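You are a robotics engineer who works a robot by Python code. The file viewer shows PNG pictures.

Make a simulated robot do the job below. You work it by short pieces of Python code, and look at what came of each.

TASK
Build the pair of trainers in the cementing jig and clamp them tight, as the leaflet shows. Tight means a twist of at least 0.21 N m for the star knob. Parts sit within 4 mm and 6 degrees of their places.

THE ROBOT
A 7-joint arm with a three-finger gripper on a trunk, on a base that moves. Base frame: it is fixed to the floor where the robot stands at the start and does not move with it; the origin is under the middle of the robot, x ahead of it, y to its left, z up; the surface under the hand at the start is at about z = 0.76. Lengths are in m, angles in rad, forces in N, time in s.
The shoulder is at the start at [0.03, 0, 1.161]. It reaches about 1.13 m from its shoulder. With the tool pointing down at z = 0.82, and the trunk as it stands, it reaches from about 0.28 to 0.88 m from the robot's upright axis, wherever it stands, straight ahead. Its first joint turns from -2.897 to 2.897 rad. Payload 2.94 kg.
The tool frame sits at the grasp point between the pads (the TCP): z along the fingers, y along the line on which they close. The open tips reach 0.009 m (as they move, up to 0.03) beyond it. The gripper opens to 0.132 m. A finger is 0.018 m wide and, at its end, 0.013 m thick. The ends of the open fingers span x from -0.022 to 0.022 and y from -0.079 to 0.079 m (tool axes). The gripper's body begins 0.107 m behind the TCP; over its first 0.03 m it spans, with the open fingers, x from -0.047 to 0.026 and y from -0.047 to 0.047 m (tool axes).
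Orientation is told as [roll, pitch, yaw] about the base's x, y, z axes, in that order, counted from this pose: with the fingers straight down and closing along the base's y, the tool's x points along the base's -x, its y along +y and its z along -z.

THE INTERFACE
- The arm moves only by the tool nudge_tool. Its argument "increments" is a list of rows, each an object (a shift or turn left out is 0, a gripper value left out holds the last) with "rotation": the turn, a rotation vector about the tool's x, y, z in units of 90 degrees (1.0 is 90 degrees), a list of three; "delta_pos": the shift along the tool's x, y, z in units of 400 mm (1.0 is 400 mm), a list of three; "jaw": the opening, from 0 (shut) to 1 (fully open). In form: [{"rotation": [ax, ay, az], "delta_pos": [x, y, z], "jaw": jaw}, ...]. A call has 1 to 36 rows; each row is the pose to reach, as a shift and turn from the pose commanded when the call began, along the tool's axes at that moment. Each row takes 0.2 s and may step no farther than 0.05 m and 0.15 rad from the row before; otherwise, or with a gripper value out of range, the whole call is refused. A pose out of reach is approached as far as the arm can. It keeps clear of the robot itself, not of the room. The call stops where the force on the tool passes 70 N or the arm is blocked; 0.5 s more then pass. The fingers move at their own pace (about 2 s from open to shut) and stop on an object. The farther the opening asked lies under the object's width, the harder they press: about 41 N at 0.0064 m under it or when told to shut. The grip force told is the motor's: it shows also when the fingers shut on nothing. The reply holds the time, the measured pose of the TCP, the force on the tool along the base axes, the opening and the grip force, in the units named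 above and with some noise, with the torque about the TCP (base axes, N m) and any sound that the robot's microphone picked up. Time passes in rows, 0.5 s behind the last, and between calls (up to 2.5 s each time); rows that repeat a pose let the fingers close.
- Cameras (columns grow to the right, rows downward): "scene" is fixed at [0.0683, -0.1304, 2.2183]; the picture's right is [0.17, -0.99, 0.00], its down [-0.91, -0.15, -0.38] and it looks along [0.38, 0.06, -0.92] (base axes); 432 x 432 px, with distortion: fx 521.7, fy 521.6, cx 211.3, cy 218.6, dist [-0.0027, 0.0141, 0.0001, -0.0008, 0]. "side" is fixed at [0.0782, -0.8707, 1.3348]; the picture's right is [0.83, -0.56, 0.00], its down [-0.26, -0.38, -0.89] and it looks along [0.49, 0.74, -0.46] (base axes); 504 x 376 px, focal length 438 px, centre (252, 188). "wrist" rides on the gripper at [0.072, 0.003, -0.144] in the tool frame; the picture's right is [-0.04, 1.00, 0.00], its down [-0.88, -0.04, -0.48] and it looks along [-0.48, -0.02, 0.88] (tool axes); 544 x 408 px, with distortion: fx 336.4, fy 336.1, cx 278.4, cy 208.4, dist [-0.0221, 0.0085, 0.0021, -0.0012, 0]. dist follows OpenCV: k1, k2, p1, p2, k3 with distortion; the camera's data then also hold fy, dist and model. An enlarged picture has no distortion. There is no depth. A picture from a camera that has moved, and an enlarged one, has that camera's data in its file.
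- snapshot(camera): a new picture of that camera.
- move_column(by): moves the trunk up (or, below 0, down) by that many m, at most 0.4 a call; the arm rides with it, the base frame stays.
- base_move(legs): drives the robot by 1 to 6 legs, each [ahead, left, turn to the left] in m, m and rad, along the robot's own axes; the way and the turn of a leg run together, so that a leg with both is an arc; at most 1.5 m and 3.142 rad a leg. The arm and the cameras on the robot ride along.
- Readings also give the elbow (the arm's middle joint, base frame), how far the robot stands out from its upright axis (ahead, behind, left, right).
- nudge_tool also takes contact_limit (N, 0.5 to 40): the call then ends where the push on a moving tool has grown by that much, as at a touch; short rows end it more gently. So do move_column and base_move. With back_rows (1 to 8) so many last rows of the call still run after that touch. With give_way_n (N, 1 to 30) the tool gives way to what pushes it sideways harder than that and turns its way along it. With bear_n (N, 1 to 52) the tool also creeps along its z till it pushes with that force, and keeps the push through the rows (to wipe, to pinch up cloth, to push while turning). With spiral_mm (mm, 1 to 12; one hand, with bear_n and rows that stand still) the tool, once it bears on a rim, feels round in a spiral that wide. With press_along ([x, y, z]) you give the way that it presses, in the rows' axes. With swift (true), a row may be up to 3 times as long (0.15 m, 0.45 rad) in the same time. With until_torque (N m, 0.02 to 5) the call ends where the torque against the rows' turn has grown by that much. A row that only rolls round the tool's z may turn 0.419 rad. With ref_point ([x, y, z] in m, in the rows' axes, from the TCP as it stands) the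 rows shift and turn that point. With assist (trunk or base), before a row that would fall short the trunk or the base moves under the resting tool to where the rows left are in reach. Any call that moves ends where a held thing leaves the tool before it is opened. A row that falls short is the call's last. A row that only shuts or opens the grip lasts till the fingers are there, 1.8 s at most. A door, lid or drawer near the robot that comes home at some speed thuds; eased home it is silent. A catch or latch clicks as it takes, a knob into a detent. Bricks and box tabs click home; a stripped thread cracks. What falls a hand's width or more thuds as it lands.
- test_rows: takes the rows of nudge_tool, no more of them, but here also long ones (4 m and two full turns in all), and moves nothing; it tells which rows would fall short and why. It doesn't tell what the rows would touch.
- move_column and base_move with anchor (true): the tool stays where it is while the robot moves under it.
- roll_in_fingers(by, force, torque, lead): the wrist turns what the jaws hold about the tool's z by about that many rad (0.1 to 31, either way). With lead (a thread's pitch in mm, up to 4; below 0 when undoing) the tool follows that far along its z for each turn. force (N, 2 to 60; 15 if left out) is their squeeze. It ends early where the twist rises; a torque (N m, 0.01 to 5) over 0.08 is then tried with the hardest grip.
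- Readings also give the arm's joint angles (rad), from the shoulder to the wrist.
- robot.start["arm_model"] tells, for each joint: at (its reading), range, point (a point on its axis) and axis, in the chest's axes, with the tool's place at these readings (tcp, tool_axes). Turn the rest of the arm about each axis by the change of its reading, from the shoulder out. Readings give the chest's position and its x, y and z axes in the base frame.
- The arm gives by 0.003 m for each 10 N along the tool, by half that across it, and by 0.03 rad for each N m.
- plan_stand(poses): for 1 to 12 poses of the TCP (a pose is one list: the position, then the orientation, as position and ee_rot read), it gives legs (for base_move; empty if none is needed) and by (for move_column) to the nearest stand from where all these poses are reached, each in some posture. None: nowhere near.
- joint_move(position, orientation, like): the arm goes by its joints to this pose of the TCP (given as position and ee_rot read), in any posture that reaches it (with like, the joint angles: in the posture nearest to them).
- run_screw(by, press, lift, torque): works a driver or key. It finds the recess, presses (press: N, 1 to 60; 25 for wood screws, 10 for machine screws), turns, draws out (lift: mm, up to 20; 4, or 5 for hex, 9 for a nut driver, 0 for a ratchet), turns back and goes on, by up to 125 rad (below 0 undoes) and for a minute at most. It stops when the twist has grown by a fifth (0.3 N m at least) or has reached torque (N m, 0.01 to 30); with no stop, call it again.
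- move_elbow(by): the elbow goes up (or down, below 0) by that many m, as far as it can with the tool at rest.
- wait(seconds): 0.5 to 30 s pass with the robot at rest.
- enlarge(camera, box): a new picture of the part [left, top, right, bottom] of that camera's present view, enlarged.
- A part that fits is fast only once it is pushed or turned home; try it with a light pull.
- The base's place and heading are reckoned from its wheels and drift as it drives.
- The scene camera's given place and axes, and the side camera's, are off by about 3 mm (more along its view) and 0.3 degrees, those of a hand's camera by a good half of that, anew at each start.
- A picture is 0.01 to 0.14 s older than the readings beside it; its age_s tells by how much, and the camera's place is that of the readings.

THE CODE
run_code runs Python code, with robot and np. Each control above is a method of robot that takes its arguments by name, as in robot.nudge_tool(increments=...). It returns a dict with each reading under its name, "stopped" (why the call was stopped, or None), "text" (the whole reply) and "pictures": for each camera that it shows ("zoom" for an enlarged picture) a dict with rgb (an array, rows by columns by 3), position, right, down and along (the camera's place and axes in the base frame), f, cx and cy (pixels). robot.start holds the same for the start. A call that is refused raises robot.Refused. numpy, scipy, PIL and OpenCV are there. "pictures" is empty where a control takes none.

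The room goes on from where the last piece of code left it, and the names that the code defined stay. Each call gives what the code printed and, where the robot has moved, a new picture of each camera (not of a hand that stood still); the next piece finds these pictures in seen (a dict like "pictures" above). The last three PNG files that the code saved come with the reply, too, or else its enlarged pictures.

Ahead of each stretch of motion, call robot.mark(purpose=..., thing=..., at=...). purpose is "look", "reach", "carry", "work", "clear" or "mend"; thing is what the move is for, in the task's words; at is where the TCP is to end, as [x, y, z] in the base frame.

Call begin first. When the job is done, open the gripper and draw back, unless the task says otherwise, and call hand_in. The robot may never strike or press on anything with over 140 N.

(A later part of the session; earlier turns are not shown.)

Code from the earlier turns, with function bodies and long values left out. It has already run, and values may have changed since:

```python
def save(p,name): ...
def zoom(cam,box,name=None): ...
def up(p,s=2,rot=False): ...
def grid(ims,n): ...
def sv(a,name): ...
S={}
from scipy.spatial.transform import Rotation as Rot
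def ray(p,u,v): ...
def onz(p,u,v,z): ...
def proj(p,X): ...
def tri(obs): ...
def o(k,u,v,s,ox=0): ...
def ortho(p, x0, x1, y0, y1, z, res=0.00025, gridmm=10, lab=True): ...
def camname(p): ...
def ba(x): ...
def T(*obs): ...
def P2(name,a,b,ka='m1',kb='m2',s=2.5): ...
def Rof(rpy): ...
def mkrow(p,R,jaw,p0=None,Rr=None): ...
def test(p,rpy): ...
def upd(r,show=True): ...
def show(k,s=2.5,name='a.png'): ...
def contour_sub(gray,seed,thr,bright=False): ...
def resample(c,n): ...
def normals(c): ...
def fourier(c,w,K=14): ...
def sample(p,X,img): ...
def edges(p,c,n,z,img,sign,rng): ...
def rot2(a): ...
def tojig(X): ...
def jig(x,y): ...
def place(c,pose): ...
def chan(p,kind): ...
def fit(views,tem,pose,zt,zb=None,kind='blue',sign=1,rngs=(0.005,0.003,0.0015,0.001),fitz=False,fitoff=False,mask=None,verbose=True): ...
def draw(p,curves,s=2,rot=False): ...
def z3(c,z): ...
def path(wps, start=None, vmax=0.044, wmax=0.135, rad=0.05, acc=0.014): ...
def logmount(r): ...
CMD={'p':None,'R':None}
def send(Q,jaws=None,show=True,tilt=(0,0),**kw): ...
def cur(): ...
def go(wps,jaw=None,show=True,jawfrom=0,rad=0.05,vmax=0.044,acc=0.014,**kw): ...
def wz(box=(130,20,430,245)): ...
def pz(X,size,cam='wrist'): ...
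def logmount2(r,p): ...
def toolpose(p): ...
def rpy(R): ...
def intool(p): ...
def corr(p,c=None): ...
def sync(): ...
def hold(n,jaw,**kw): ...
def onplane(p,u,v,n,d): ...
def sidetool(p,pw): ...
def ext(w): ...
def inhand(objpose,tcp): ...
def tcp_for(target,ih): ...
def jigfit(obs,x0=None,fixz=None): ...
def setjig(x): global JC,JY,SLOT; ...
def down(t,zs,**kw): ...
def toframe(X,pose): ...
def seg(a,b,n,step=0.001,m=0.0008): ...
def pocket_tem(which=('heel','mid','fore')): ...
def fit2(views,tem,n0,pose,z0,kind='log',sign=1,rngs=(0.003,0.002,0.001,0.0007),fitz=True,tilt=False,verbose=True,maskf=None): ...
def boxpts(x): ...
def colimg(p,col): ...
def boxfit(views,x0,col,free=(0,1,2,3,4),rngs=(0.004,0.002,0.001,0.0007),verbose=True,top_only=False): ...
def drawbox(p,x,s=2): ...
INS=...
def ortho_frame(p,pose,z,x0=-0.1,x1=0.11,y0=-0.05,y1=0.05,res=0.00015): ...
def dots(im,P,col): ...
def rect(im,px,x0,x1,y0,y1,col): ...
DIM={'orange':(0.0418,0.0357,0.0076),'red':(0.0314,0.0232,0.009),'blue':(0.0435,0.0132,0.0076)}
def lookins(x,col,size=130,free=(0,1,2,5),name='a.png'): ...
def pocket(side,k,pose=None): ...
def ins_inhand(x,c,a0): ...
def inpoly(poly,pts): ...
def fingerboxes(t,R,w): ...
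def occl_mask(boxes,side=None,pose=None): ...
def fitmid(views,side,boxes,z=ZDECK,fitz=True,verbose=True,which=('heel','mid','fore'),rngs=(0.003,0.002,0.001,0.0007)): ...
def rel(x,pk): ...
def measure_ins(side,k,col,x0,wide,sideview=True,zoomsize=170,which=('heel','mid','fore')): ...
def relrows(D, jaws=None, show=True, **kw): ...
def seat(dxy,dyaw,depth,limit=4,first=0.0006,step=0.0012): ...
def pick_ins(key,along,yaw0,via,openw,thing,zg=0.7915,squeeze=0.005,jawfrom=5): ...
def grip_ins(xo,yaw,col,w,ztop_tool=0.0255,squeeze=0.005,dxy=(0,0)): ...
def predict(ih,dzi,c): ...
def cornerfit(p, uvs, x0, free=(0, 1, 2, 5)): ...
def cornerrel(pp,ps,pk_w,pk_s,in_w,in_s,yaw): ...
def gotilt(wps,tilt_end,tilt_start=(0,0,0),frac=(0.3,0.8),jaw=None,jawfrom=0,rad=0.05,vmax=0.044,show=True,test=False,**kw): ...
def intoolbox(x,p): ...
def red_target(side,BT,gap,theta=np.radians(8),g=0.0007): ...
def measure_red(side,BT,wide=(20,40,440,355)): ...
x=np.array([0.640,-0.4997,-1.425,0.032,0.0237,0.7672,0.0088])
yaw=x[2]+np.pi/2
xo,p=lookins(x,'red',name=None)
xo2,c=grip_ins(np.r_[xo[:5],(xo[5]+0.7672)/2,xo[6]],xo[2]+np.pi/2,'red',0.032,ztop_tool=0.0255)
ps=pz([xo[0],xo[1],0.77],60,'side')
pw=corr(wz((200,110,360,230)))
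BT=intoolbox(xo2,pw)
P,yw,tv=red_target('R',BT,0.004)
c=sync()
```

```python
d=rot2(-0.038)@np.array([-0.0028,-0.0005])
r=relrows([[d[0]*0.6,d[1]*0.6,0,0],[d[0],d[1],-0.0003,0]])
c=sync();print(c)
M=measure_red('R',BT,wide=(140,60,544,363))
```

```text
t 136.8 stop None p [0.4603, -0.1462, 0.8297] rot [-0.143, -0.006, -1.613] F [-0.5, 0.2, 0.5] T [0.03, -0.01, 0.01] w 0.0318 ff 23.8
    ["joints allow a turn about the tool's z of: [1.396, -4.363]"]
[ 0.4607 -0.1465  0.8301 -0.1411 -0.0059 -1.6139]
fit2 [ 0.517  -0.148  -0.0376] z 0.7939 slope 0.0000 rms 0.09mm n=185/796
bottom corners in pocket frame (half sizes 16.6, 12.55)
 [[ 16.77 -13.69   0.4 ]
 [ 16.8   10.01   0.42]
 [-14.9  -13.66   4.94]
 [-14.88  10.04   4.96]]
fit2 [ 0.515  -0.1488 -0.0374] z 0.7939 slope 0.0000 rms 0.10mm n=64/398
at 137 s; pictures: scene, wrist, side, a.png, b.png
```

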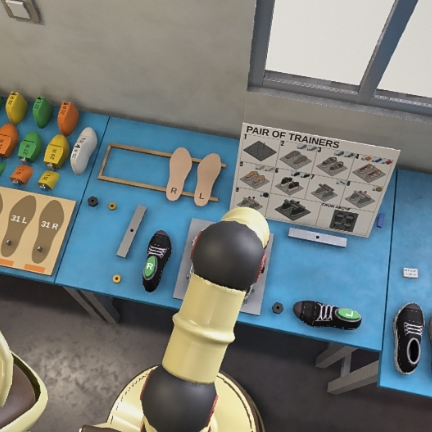

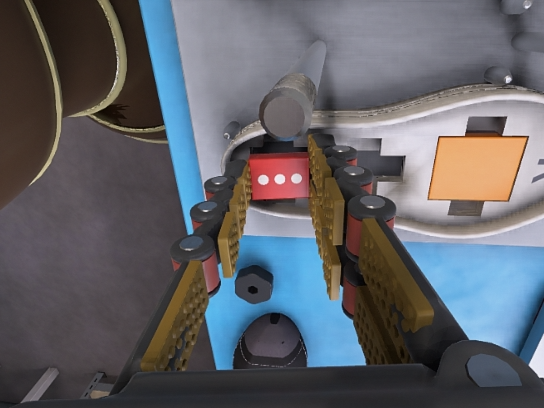

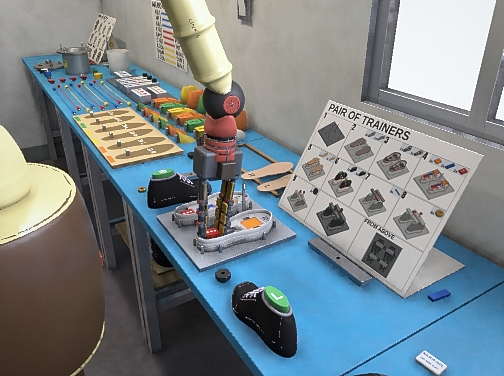

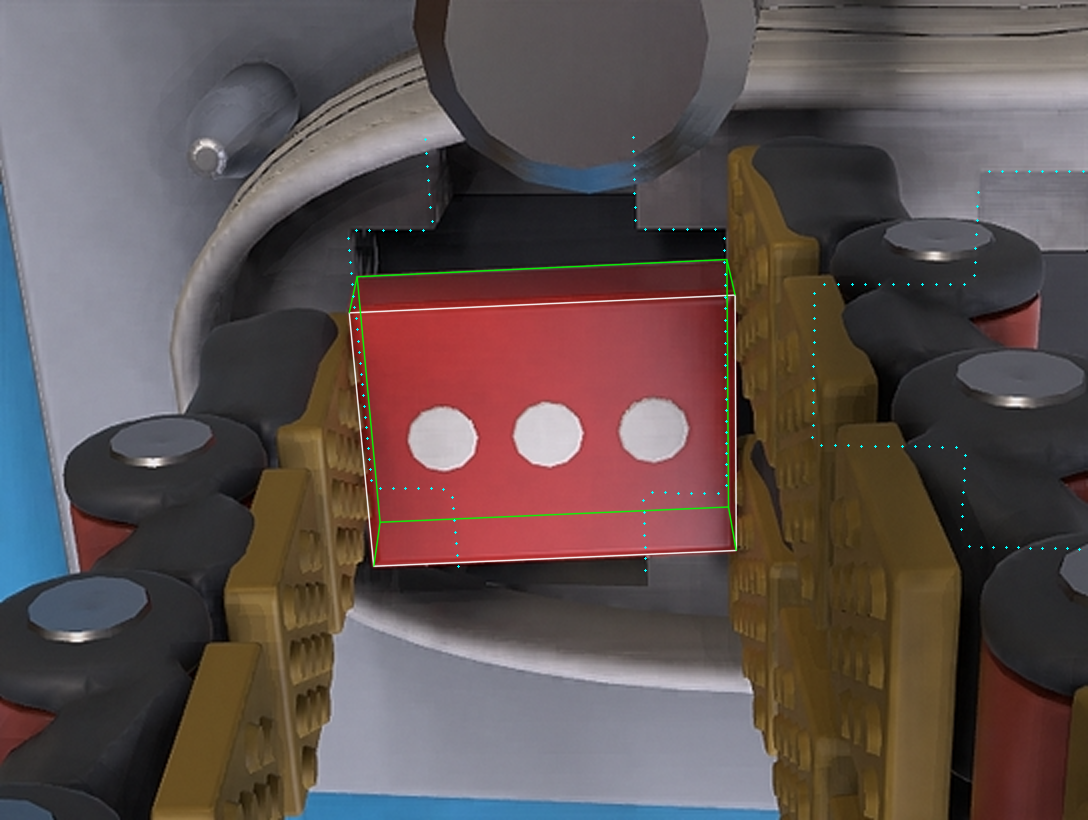

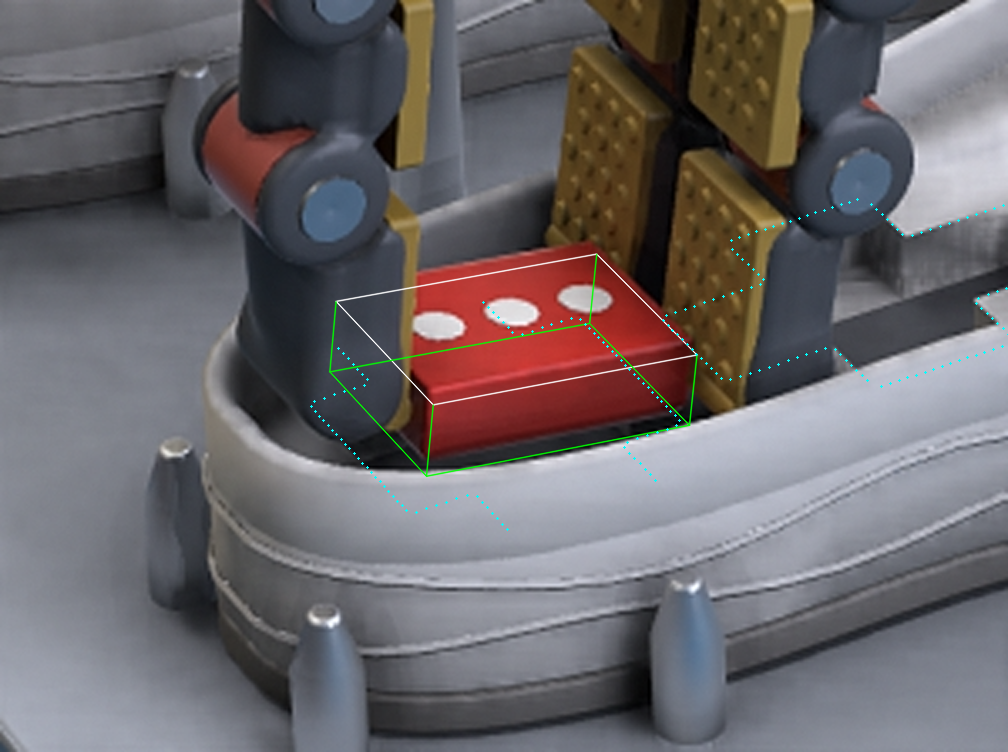

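```python
def redcorr(M): 
    L=M['L'];return rot2(M['pk'][2])@np.array([15.9-L[:2,0].mean(),-0.6-L[:,1].mean()])/1000
d=redcorr(M);print(d)
r=relrows([[d[0],d[1],-0.0005,0],[d[0],d[1],-0.001,0]])
c=sync();print(c)
M=measure_red('R',BT,wide=(140,60,544,363));print(redcorr(M))
```

```text
[-0.0008  0.0013]
t 137.3 stop None p [0.4601, -0.1456, 0.8294] rot [-0.143, -0.006, -1.613] F [0.6, 0.6, -0.2] T [0.01, 0.02, 0.03] w 0.0318 ff 23.9
    ["joints allow a turn about the tool's z of: [1.396, -4.363]"]
[ 0.4595 -0.145   0.8286 -0.1406 -0.0059 -1.6145]
fit2 [ 0.5166 -0.1472 -0.0373] z 0.7935 slope 0.0000 rms 0.11mm n=169/796
bottom corners in pocket frame (half sizes 16.6, 12.55)
 [[ 16.01 -13.05  -0.76]
 [ 16.05  10.65  -0.74]
 [-15.67 -12.99   3.76]
 [-15.62  10.71   3.78]]
fit2 [ 0.5153 -0.1483 -0.0374] z 0.7935 slope 0.0000 rms 0.10mm n=70/398
[-0.0001  0.0006]
at 137 s; pictures: scene, wrist, side, a.png, b.png
```

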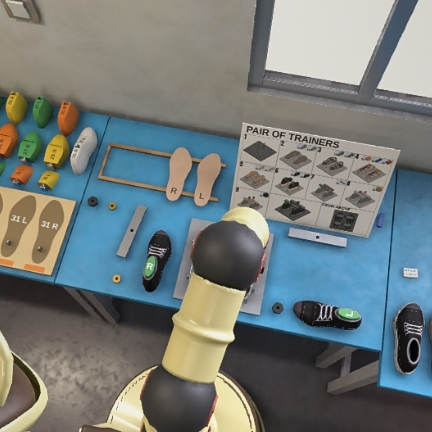

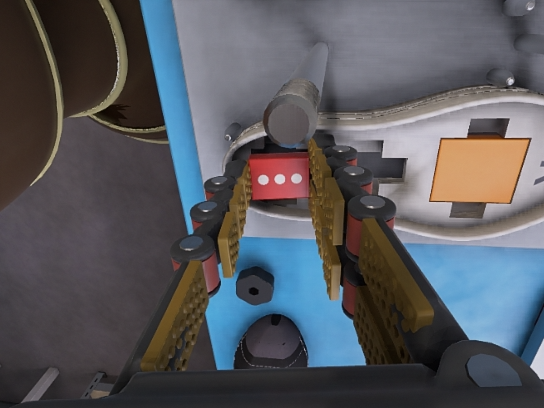

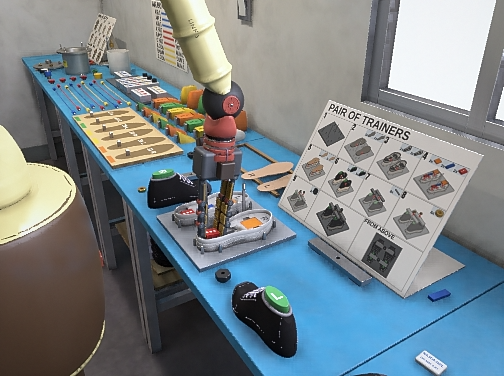

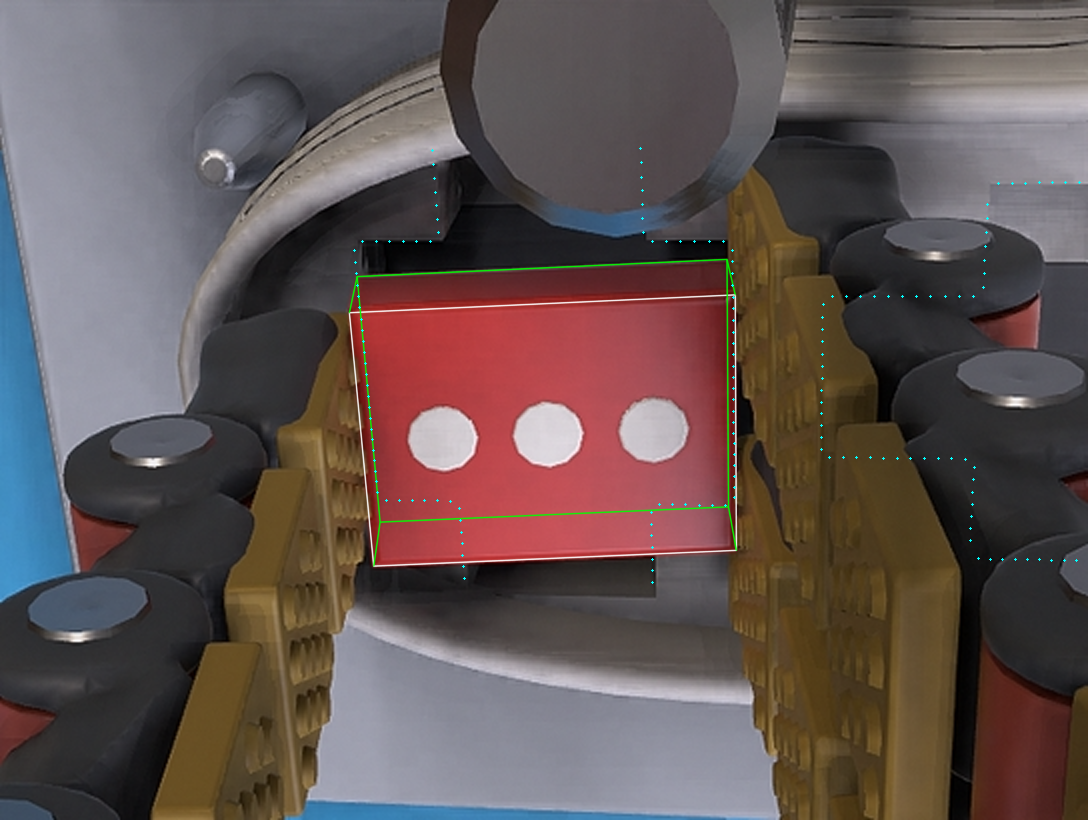

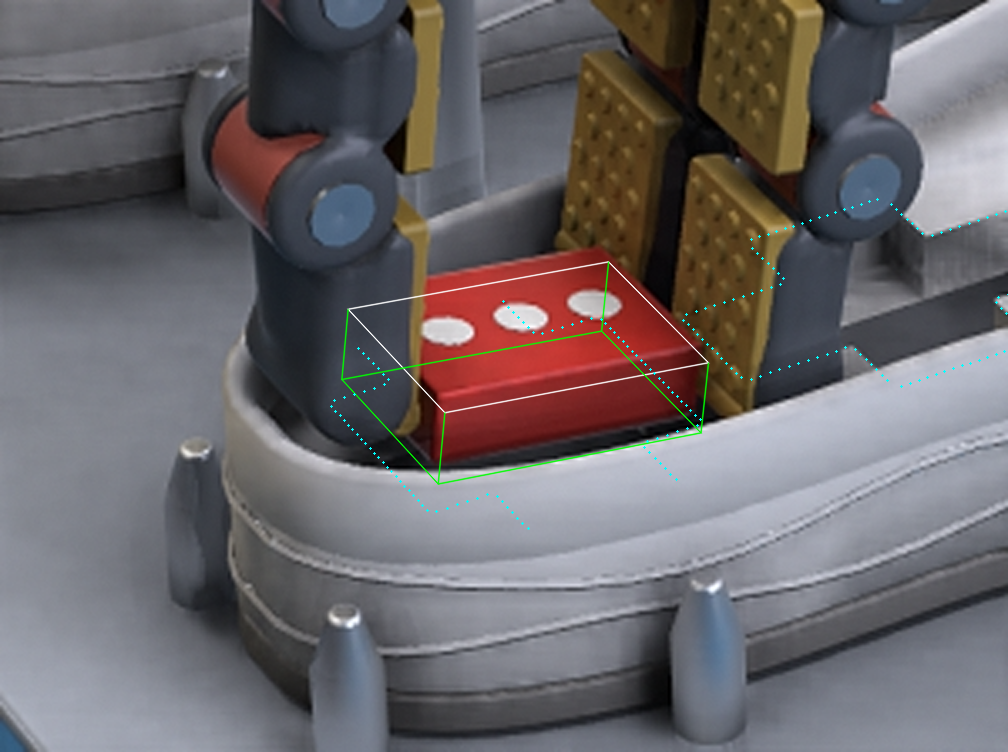

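```python
r=seat([0.0,0.0005],0,0.0055,limit=3,first=0.0003,step=0.001)
c=sync();print(c)
M=measure_red('R',BT,wide=(140,60,544,363));print(redcorr(M))
```

```text
t 138.8 stop stopped in row 5: the force on the tool changed by as much as was asked; the commanded pose now lies on the row's line, as far along as the tool got p [0.4593, -0.1454, 0.8276] rot [-0.143, -0.006, -1.613] F [0.5, -1.1, 1.3] T [0.0, 0.02, 0.02] w 0.0318 ff 23.4
    ["joints allow a turn about the tool's z of: [1.396, -4.363]", "stopped in row 5: the force on the tool changed by as much as was asked; the commanded pose now lies on the row's line, as far along as the tool got"]
[ 0.4585 -0.1437  0.8278 -0.1423 -0.0051 -1.6136]
fit2 [ 0.5161 -0.1471 -0.0382] z 0.7940 slope 0.0000 rms 0.11mm n=163/796
bottom corners in pocket frame (half sizes 16.6, 12.55)
 [[ 15.4  -11.89  -1.98]
 [ 15.4   11.81  -1.94]
 [-16.27 -11.9    2.59]
 [-16.27  11.8    2.63]]
fit2 [ 0.5149 -0.1489 -0.0398] z 0.7940 slope 0.0000 rms 0.09mm n=69/398
[ 0.0005 -0.0006]
at 139 s; pictures: scene, wrist, side, a.png, b.png
```

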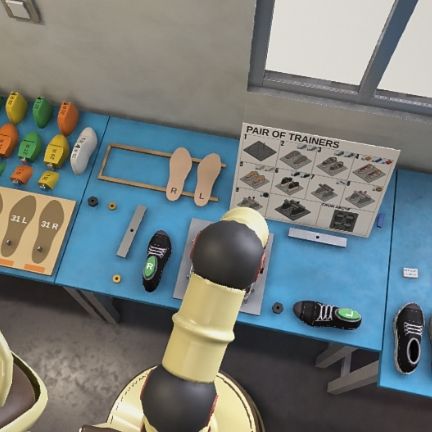

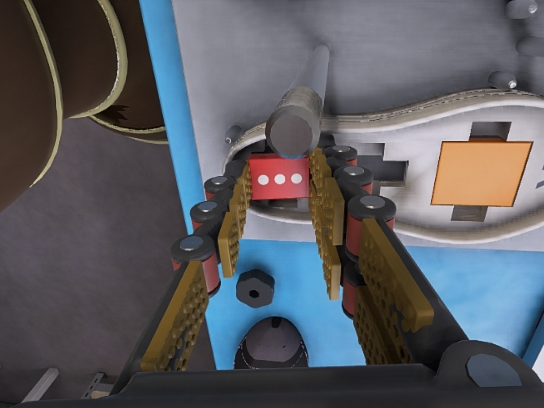

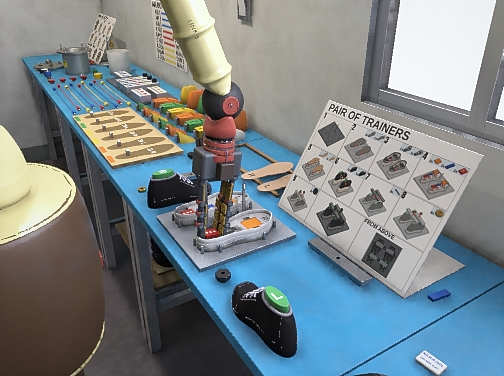

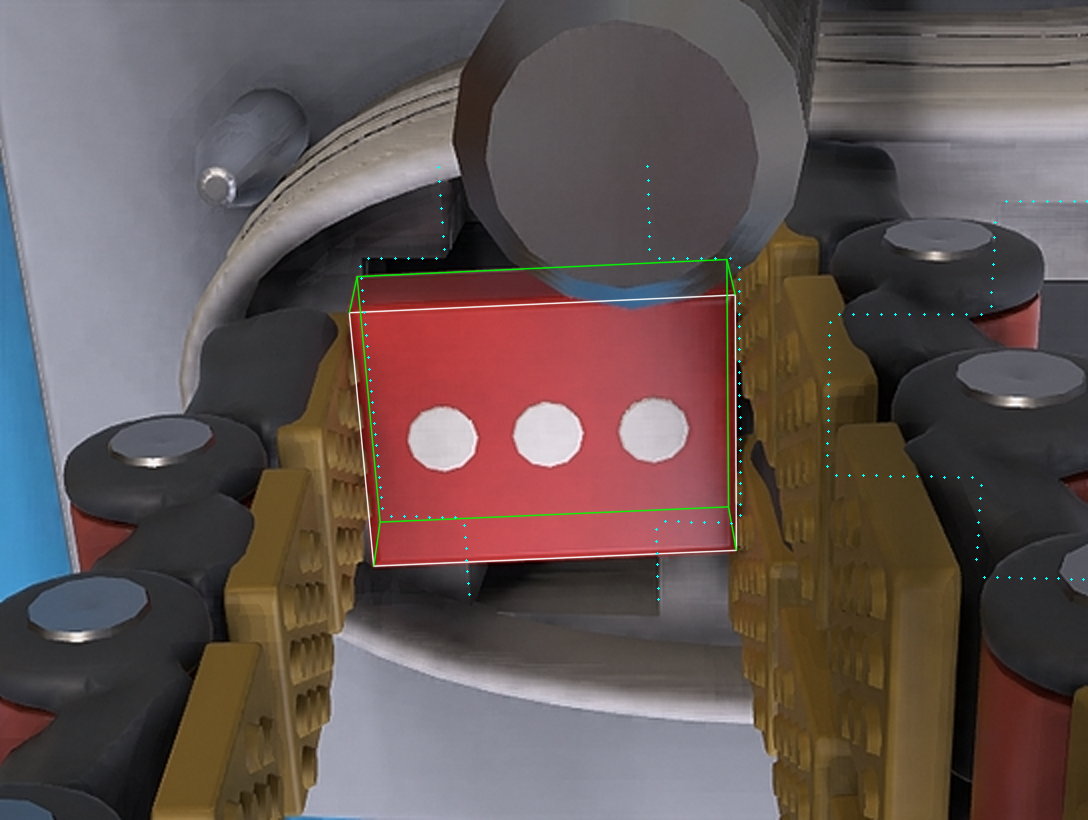

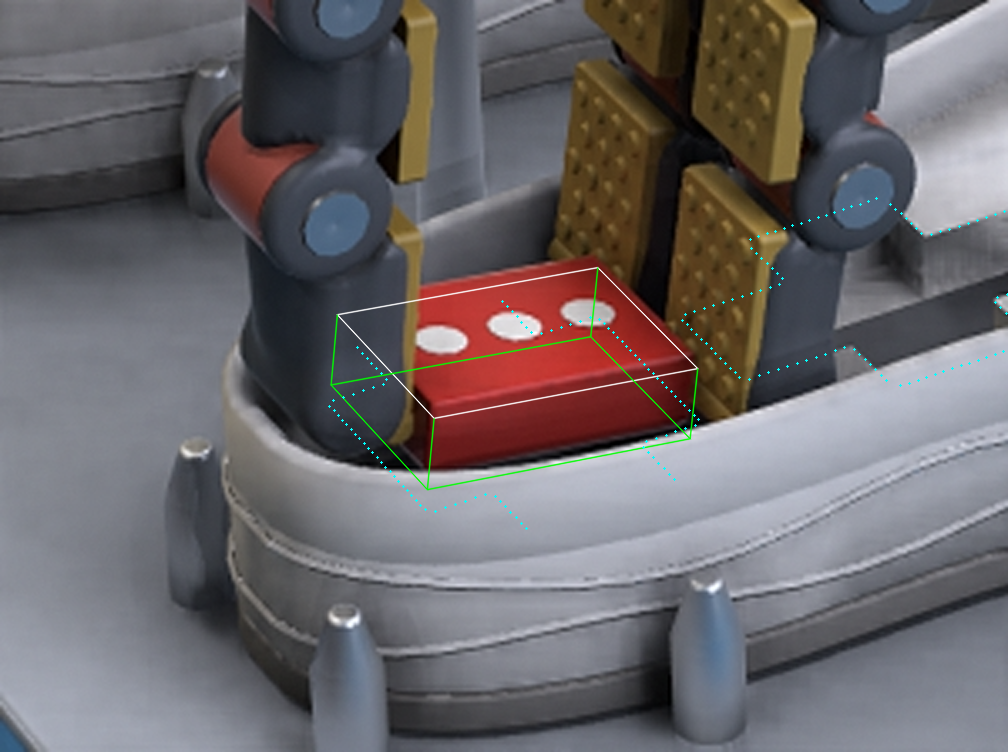

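```python
r=relrows([[0.0004,-0.0004,0.0,0],[0.0004,-0.0004,-0.001,0],[0.0004,-0.0004,-0.002,0],[0.0004,-0.0004,-0.003,0]],contact_limit=3)
c=sync();print(c)
M=measure_red('R',BT,wide=(140,60,544,363));print(redcorr(M))
```

```text
t 140.1 stop stopped in row 4: the force on the tool changed by as much as was asked; the commanded pose now lies on the row's line, as far along as the tool got p [0.4592, -0.1459, 0.8275] rot [-0.141, -0.005, -1.611] F [0.5, 0.5, 1.6] T [0.05, -0.07, 0.02] w 0.0318 ff 23.3
    ["joints allow a turn about the tool's z of: [1.396, -4.363]", "stopped in row 4: the force on the tool changed by as much as was asked; the commanded pose now lies on the row's line, as far along as the tool got"]
[ 0.4595 -0.1447  0.827  -0.1412 -0.0045 -1.6132]
fit2 [ 0.5173 -0.1475 -0.0363] z 0.7931 slope 0.0000 rms 0.11mm n=179/796
bottom corners in pocket frame (half sizes 16.6, 12.55)
 [[ 15.32 -12.34  -1.97]
 [ 15.36  11.36  -1.92]
 [-16.36 -12.3    2.57]
 [-16.32  11.4    2.63]]
fit2 [ 0.5155 -0.1478 -0.0416] z 0.7931 slope 0.0000 rms 0.10mm n=73/398
[ 0.0006 -0.0002]
at 140 s; pictures: scene, wrist, side, a.png, b.png
```

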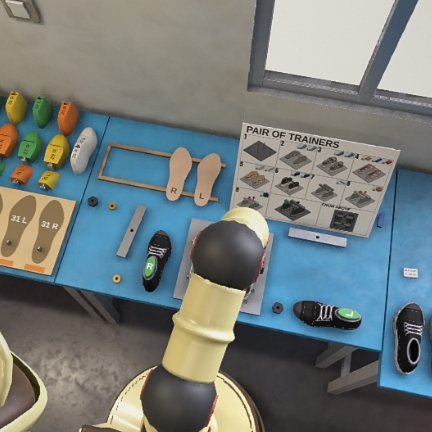

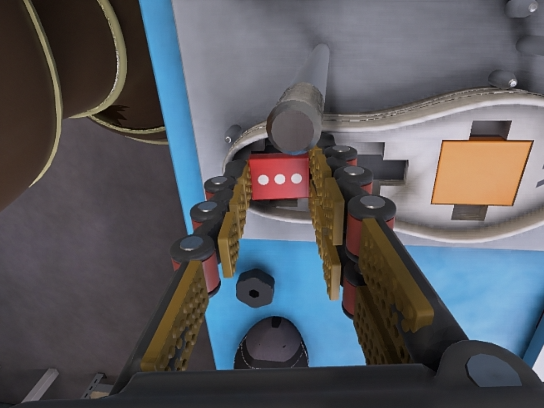

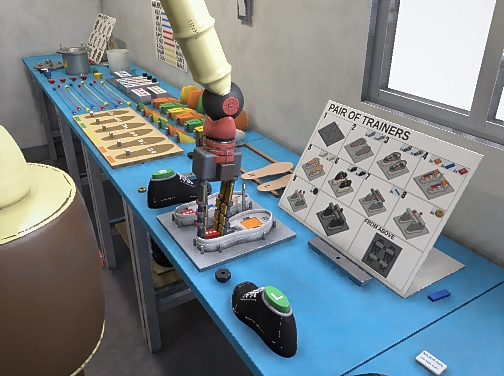

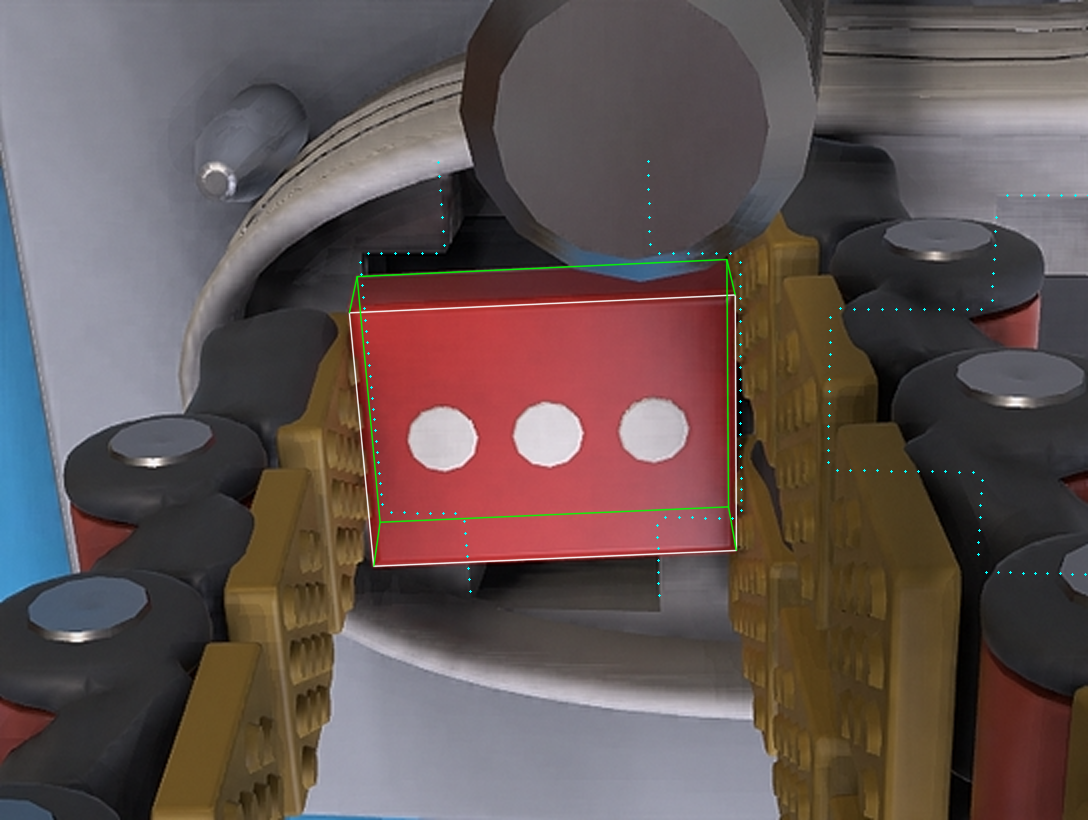

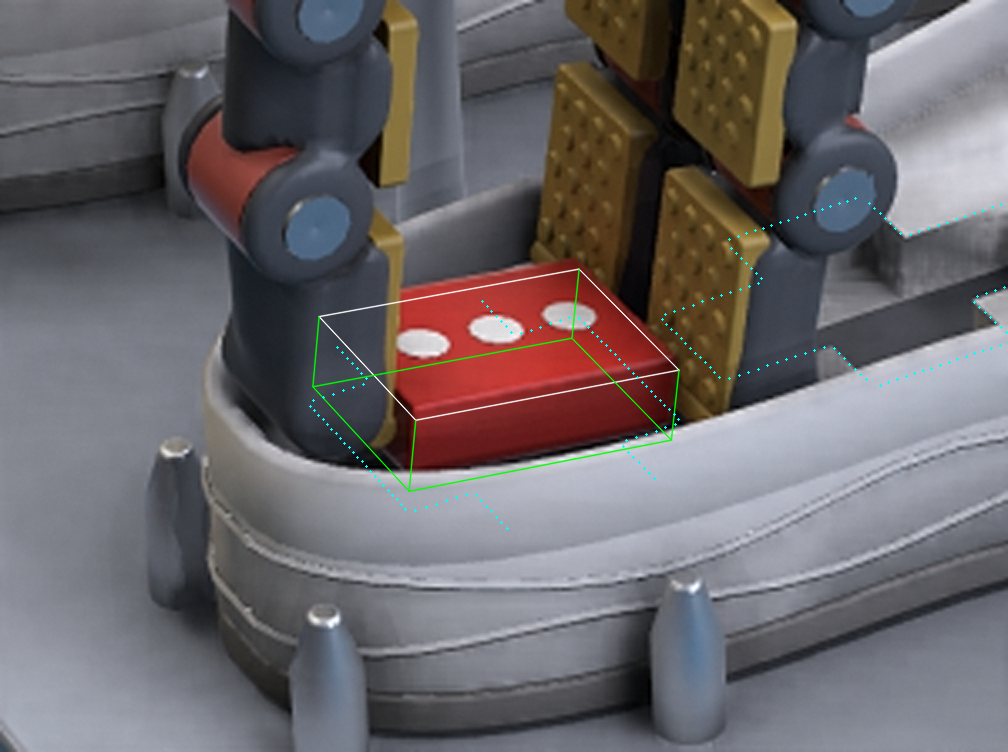

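```python
robot.mark(purpose='carry',thing='red heel pad',at=[c[0]+0.0006,c[1],c[2]])
r=relrows([[0.0006,0,0.0002,0]]*4,[None,None,0.0348,0.0348])
S['i2']=corr(wz((190,100,370,235)));show('i2',2,'a.png');ps=pz([0.456,-0.146,0.797],50,'side');sv(up(ps,1.5),'b.png')
```

```text
t 141.2 stop None p [0.4598, -0.1445, 0.8274] rot [-0.143, -0.006, -1.613] F [1.3, 0.6, 2.2] T [-0.01, 0.0, 0.0] w 0.035 ff 0.0
    ['mean force: [0.28, -0.37, 0.76]', "joints allow a turn about the tool's z of: [1.396, -4.363]"]
at 141 s; pictures: scene, wrist, side, a.png, b.png
```

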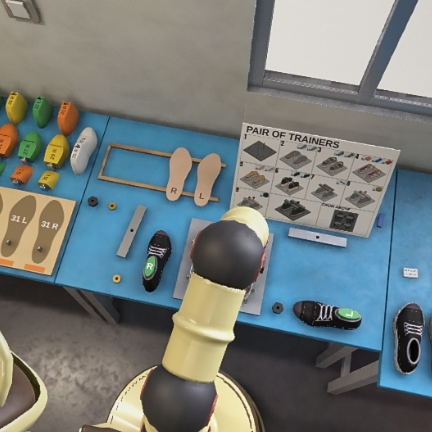

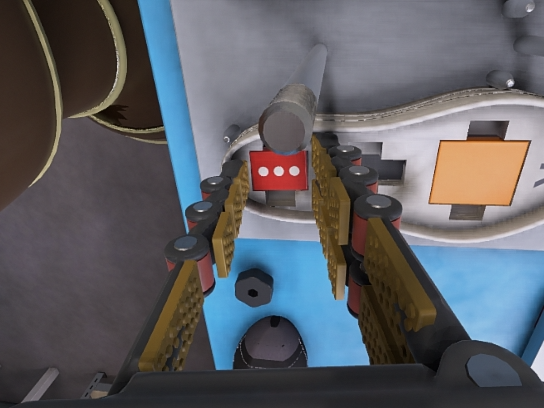

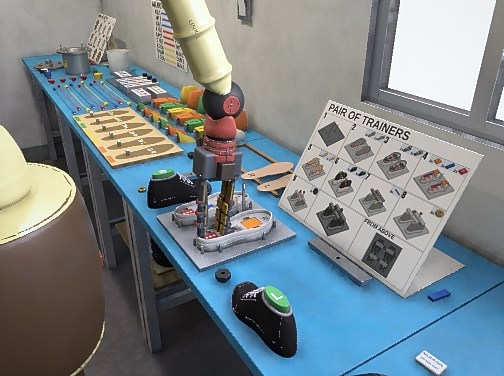

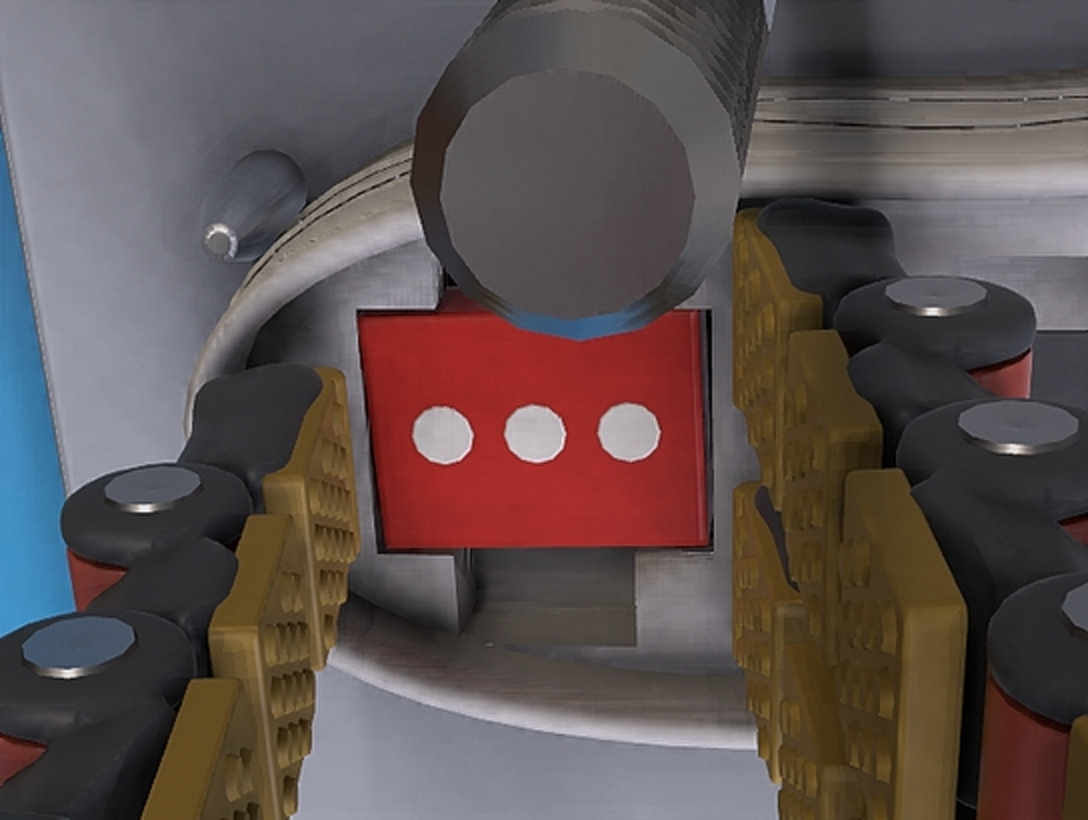

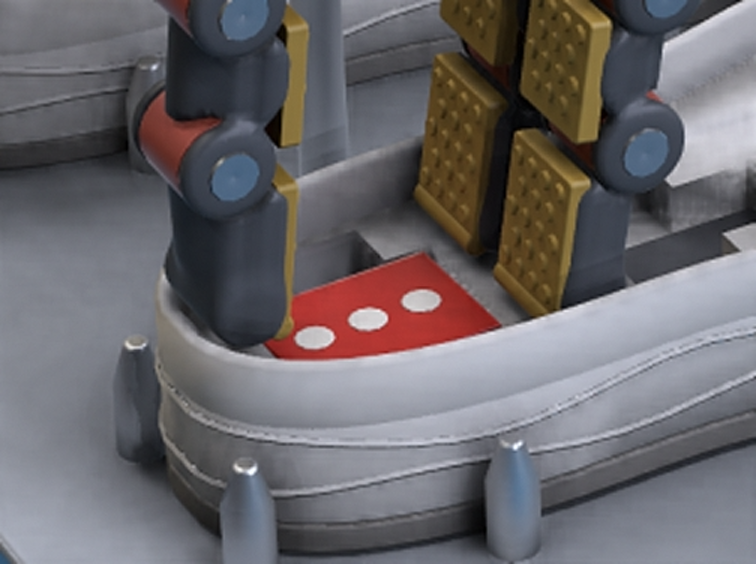

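```python
pb=S['b1w']
x=INS['b1'][1].copy();x[3:5]=DIM['blue'][:2];x[5]=0.766;x[6]=0.0072
xb1=boxfit([pb],x,'blue',free=(0,1,2));print(INS['b1'][1])
print('base edge',onz(pb,np.array([533,425])/2,np.array([0,685])/2,0.760))
# leaflet face: through bottom edge and top edge
LA=np.array([0.6803,-0.4940,0.760]);LB=np.array([0.8306,-0.4980,1.0222]);LC=np.array([0.6918,-0.0748,0.760])
nl=np.cross(LB-LA,LC-LA);nl/=np.linalg.norm(nl)
print('face edge',[onplane(pb,u/2,v/2,nl,nl@LA) for u,v in[(543,0),(498,683)]])
def hand_pts(w):
    e=ext(w);P=[]
    def box(xr,yr,zr,n=6):
        g=np.stack(np.meshgrid(np.linspace(*xr,n),np.linspace(*yr,n),np.linspace(*zr,12)),-1).reshape(-1,3);P.append(g)
    for xr,s in(((-0.0225,0.0225),1),((-0.0095,0.0095),-1)):
        box(xr,(s*w/2,s*(w/2+0.013)),(e,e-0.022));box((xr[0]-0.003,xr[1]+0.003),(s*w/2,s*(w/2+0.020)),(e-0.021,e-0.092))
        for f in np.linspace(0,1,8):
            y=(w/2+0.013)*(1-f)+0.0358*f;z=(e-0.082)*(1-f)-0.110*f;box((xr[0]-0.003,xr[1]+0.003),(s*(y-0.009),s*(y+0.009)),(z-0.004,z+0.004),3)
    box((-0.047,0.026),(-0.047,0.047),(-0.107,-0.19),10);box((-0.045,0.045),(-0.045,0.045),(-0.19,-0.32));box((0.05,0.10),(-0.022,0.028),(-0.13,-0.19))
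    return np.vstack(P)
def leaf_clear(t,R,w):
    X=hand_pts(w)@R.T+t-LA;u=(LC-LA)/np.linalg.norm(LC-LA);v=(LB-LA);v=v-u*(v@u);H=np.linalg.norm(v);v/=H
    a=X@u;b=X@v;n=X@nl
    return np.sqrt(np.maximum(0,np.maximum(-a,a-0.42))**2+np.maximum(0,np.maximum(-b,b-H))**2+np.maximum(0,np.abs(n)-0.002)**2).min()
for deg in(8,10,12):
    th=np.radians(deg);tvb=th*np.r_[np.cos(xb1[2]),np.sin(xb1[2]),0];R=Rot.from_rotvec(tvb).as_matrix()@Rof([0,0,xb1[2]])
    t=np.r_[xb1[:2],0.7625]-R[:,2]*0.0287
    print(deg,t,[round(leaf_clear(t-R[:,2]*h,R,0.021)*1000,1) for h in(0,0.02,0.04,0.08)],robot.test_rows(increments=[mkrow(t,R,None,CMD['p'],CMD['R']),mkrow(t-R[:,2]*0.06,R,None,CMD['p'],CMD['R'])])['text'])
```

```text
blue [ 0.7414 -0.5278 -0.1792  0.0436  0.0139  0.766   0.0072] med res 0.08 mm
[ 0.7424 -0.5266 -0.1711  0.0435  0.0131  0.7649  0.0075]
base edge [[ 0.6904 -0.4947  0.76  ]
 [ 0.8371 -0.4991  0.76  ]]
face edge [array([ 0.6851, -0.494 ,  0.7683]), array([ 0.7261, -0.495 ,  0.8399])]
8 [ 0.7407 -0.5317  0.7909] [np.float64(6.6), np.float64(6.5), np.float64(6.8), np.float64(15.3)] every row is in reach
10 [ 0.7406 -0.5327  0.7908] [np.float64(8.1), np.float64(8.1), np.float64(9.0), np.float64(18.9)] every row is in reach
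12 [ 0.7404 -0.5336  0.7906] [np.float64(9.9), np.float64(9.9), np.float64(11.3), np.float64(22.6)] every row is in reach
at 141 s; pictures: scene, wrist, side
```

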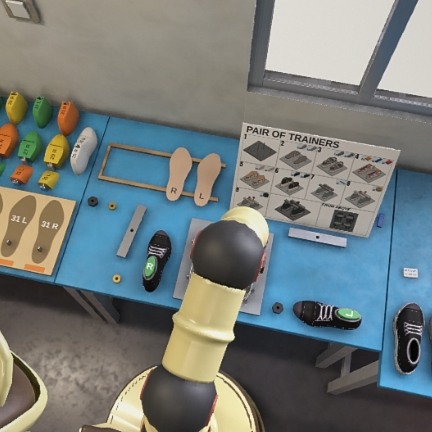

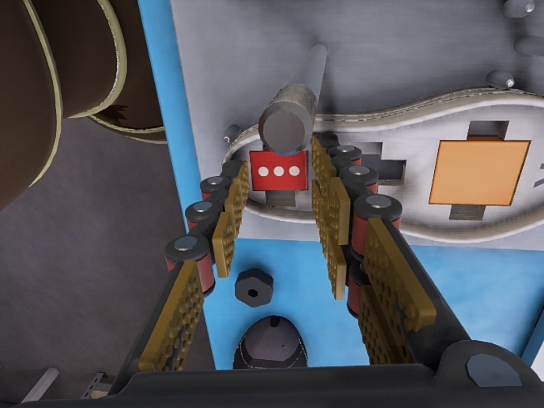

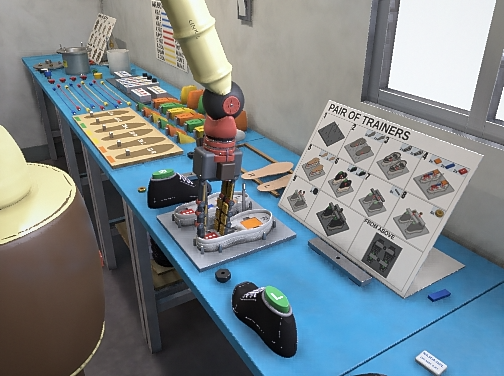

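```python
def pathclear(wps,tilt_end,tilt_start,frac,w,rad):
    Q=path(wps,cur(),rad=rad,wmax=0.13);n=len(Q);s=np.clip((np.arange(1,n+1)/n-frac[0])/(frac[1]-frac[0]),0,1);s=s*s*(3-2*s)
    return [round(1000*leaf_clear(q[:3],Rot.from_rotvec(np.array(tilt_start)*(1-s[i])+np.array(tilt_end)*s[i]).as_matrix()@Rof([0,0,q[3]]),w)) for i,q in enumerate(Q)]
th=np.radians(8);tvb=th*np.r_[np.cos(xb1[2]),np.sin(xb1[2]),0];Rb=Rot.from_rotvec(tvb).as_matrix()@Rof([0,0,xb1[2]])
cen=place(np.array([[-0.003,0]]),xb1[:3])[0]
tb=np.r_[cen,0.7625]-Rb[:,2]*0.0287;h1=tb-Rb[:,2]*0.02;h2=tb-Rb[:,2]*0.075+[-0.01,-0.004,0]
c=sync();CMD['yaw']=c[-1]
wps=[(c[0]+0.003,c[1]-0.002,0.885,c[-1]),(0.62,-0.46,0.885,-0.5),(*h2,xb1[2]),(*h1,xb1[2])]
print(pathclear(wps,tvb,tv,(0.15,0.6),0.022,[0.03,0.08,0.03]))
print(gotilt(wps,tvb,tilt_start=tv,frac=(0.15,0.6),rad=[0.03,0.08,0.03],test=True))
robot.mark(purpose='reach',thing='blue shank',at=tb.tolist())
r=gotilt(wps,tvb,tilt_start=tv,frac=(0.15,0.6),rad=[0.03,0.08,0.03],jaw=0.021,jawfrom=5)
c=sync();print(c)
xo,p=lookins(xb1,'blue',free=(0,1,2));ps=pz([0.74,-0.52,0.84],150,'side');sv(up(ps,2),'b.png')
```

```text
[209, 217, 208, 189, 171, 153, 136, 119, 103, 86, 64, 37, 7, 13, 10, 5, 5]
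every row is in reach
t 145.8 stop None p [0.7363, -0.5365, 0.8097] rot [0.146, 0.003, -0.181] F [-0.4, 0.5, -0.4] T [0.0, 0.02, -0.02] w 0.0214 ff 0.1
    ["joints allow a turn about the tool's z of: [3.491, -2.443]"]
[ 0.736  -0.534   0.8087  0.1464  0.0031 -0.18  ]
blue [ 0.7415 -0.5262 -0.1902  0.0436  0.0139  0.766   0.0072] med res 0.13 mm
at 146 s; pictures: scene, wrist, side, a.png, b.png
```

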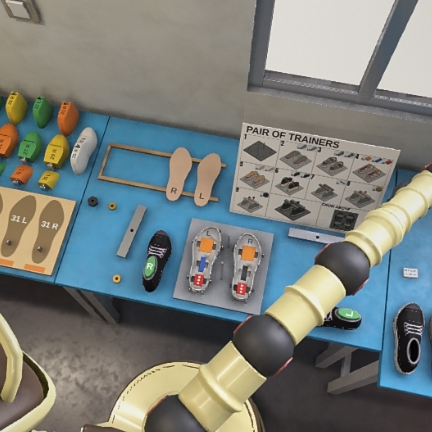

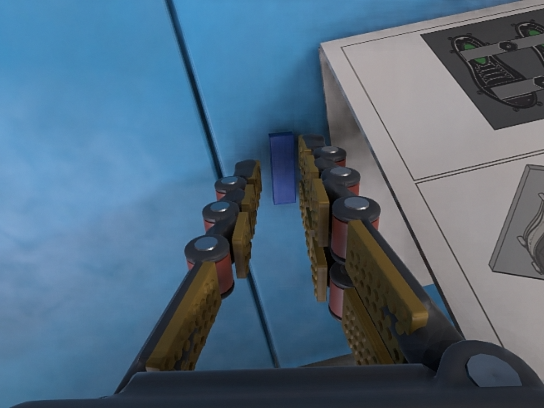

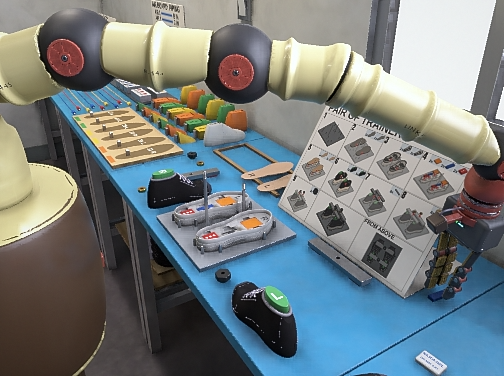

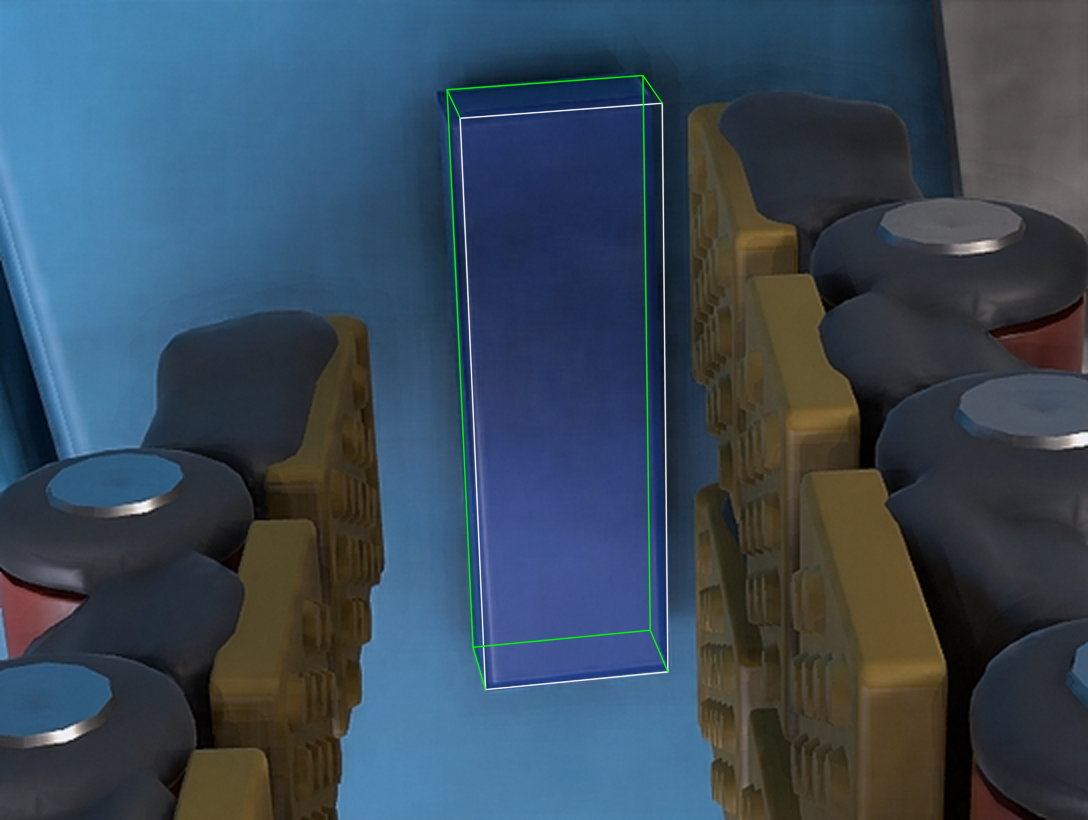

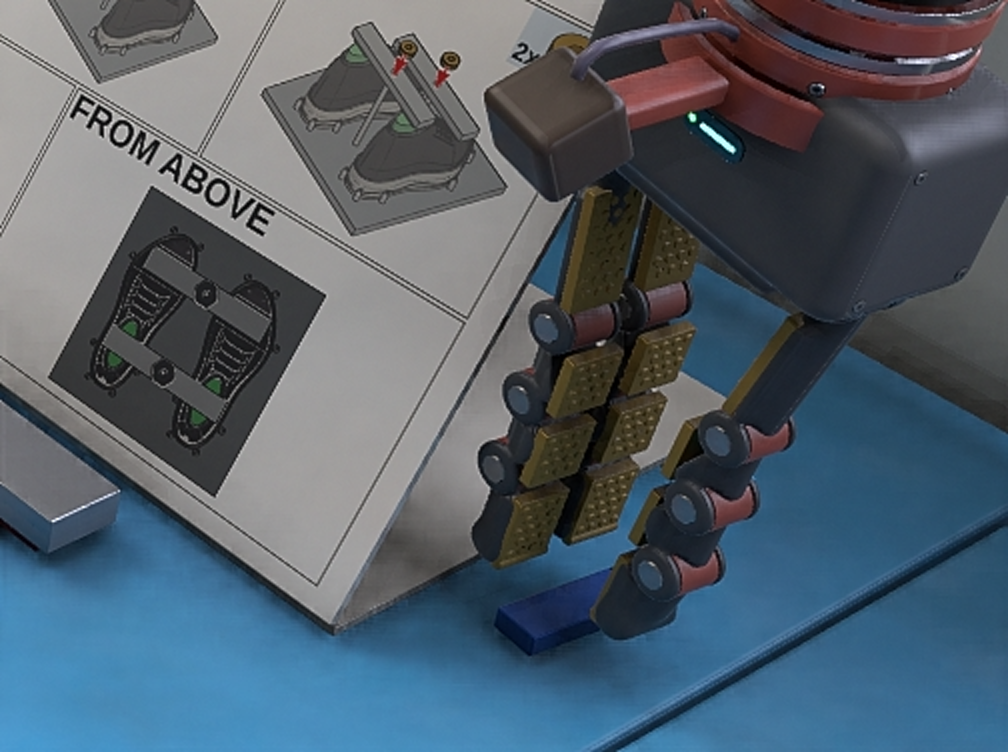

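```python
cen=place(np.array([[-0.003,-0.0008]]),xo[:3])[0]
c=sync();Rn=CMD['R'];tb=np.r_[cen,0.7622]-Rn[:,2]*0.0287;D=tb-c[:3];print(D)
r=relrows([[D[0]*min(1,f*1.3),D[1]*f,D[2]*f,0] for f in(0.2,0.45,0.7,0.87,0.95,1.0)],contact_limit=3)
c=sync();print(c)
pp=pz([0.74,-0.527,0.765],150);sv(up(pp,1.5),'a.png');ps=pz([0.735,-0.527,0.772],60,'side');sv(up(ps,1.5),'b.png')
```

```text
[ 0.0018  0.0035 -0.0181]
t 147.1 stop None p [0.7376, -0.5326, 0.7909] rot [0.146, 0.004, -0.181] F [0.2, -0.8, 0.0] T [-0.09, -0.05, 0.02] w 0.0214 ff 0.1
    ["joints allow a turn about the tool's z of: [3.491, -2.443]"]
[ 0.738  -0.5324  0.7911  0.1447  0.0042 -0.1803]
at 147 s; pictures: scene, wrist, side, a.png, b.png
```

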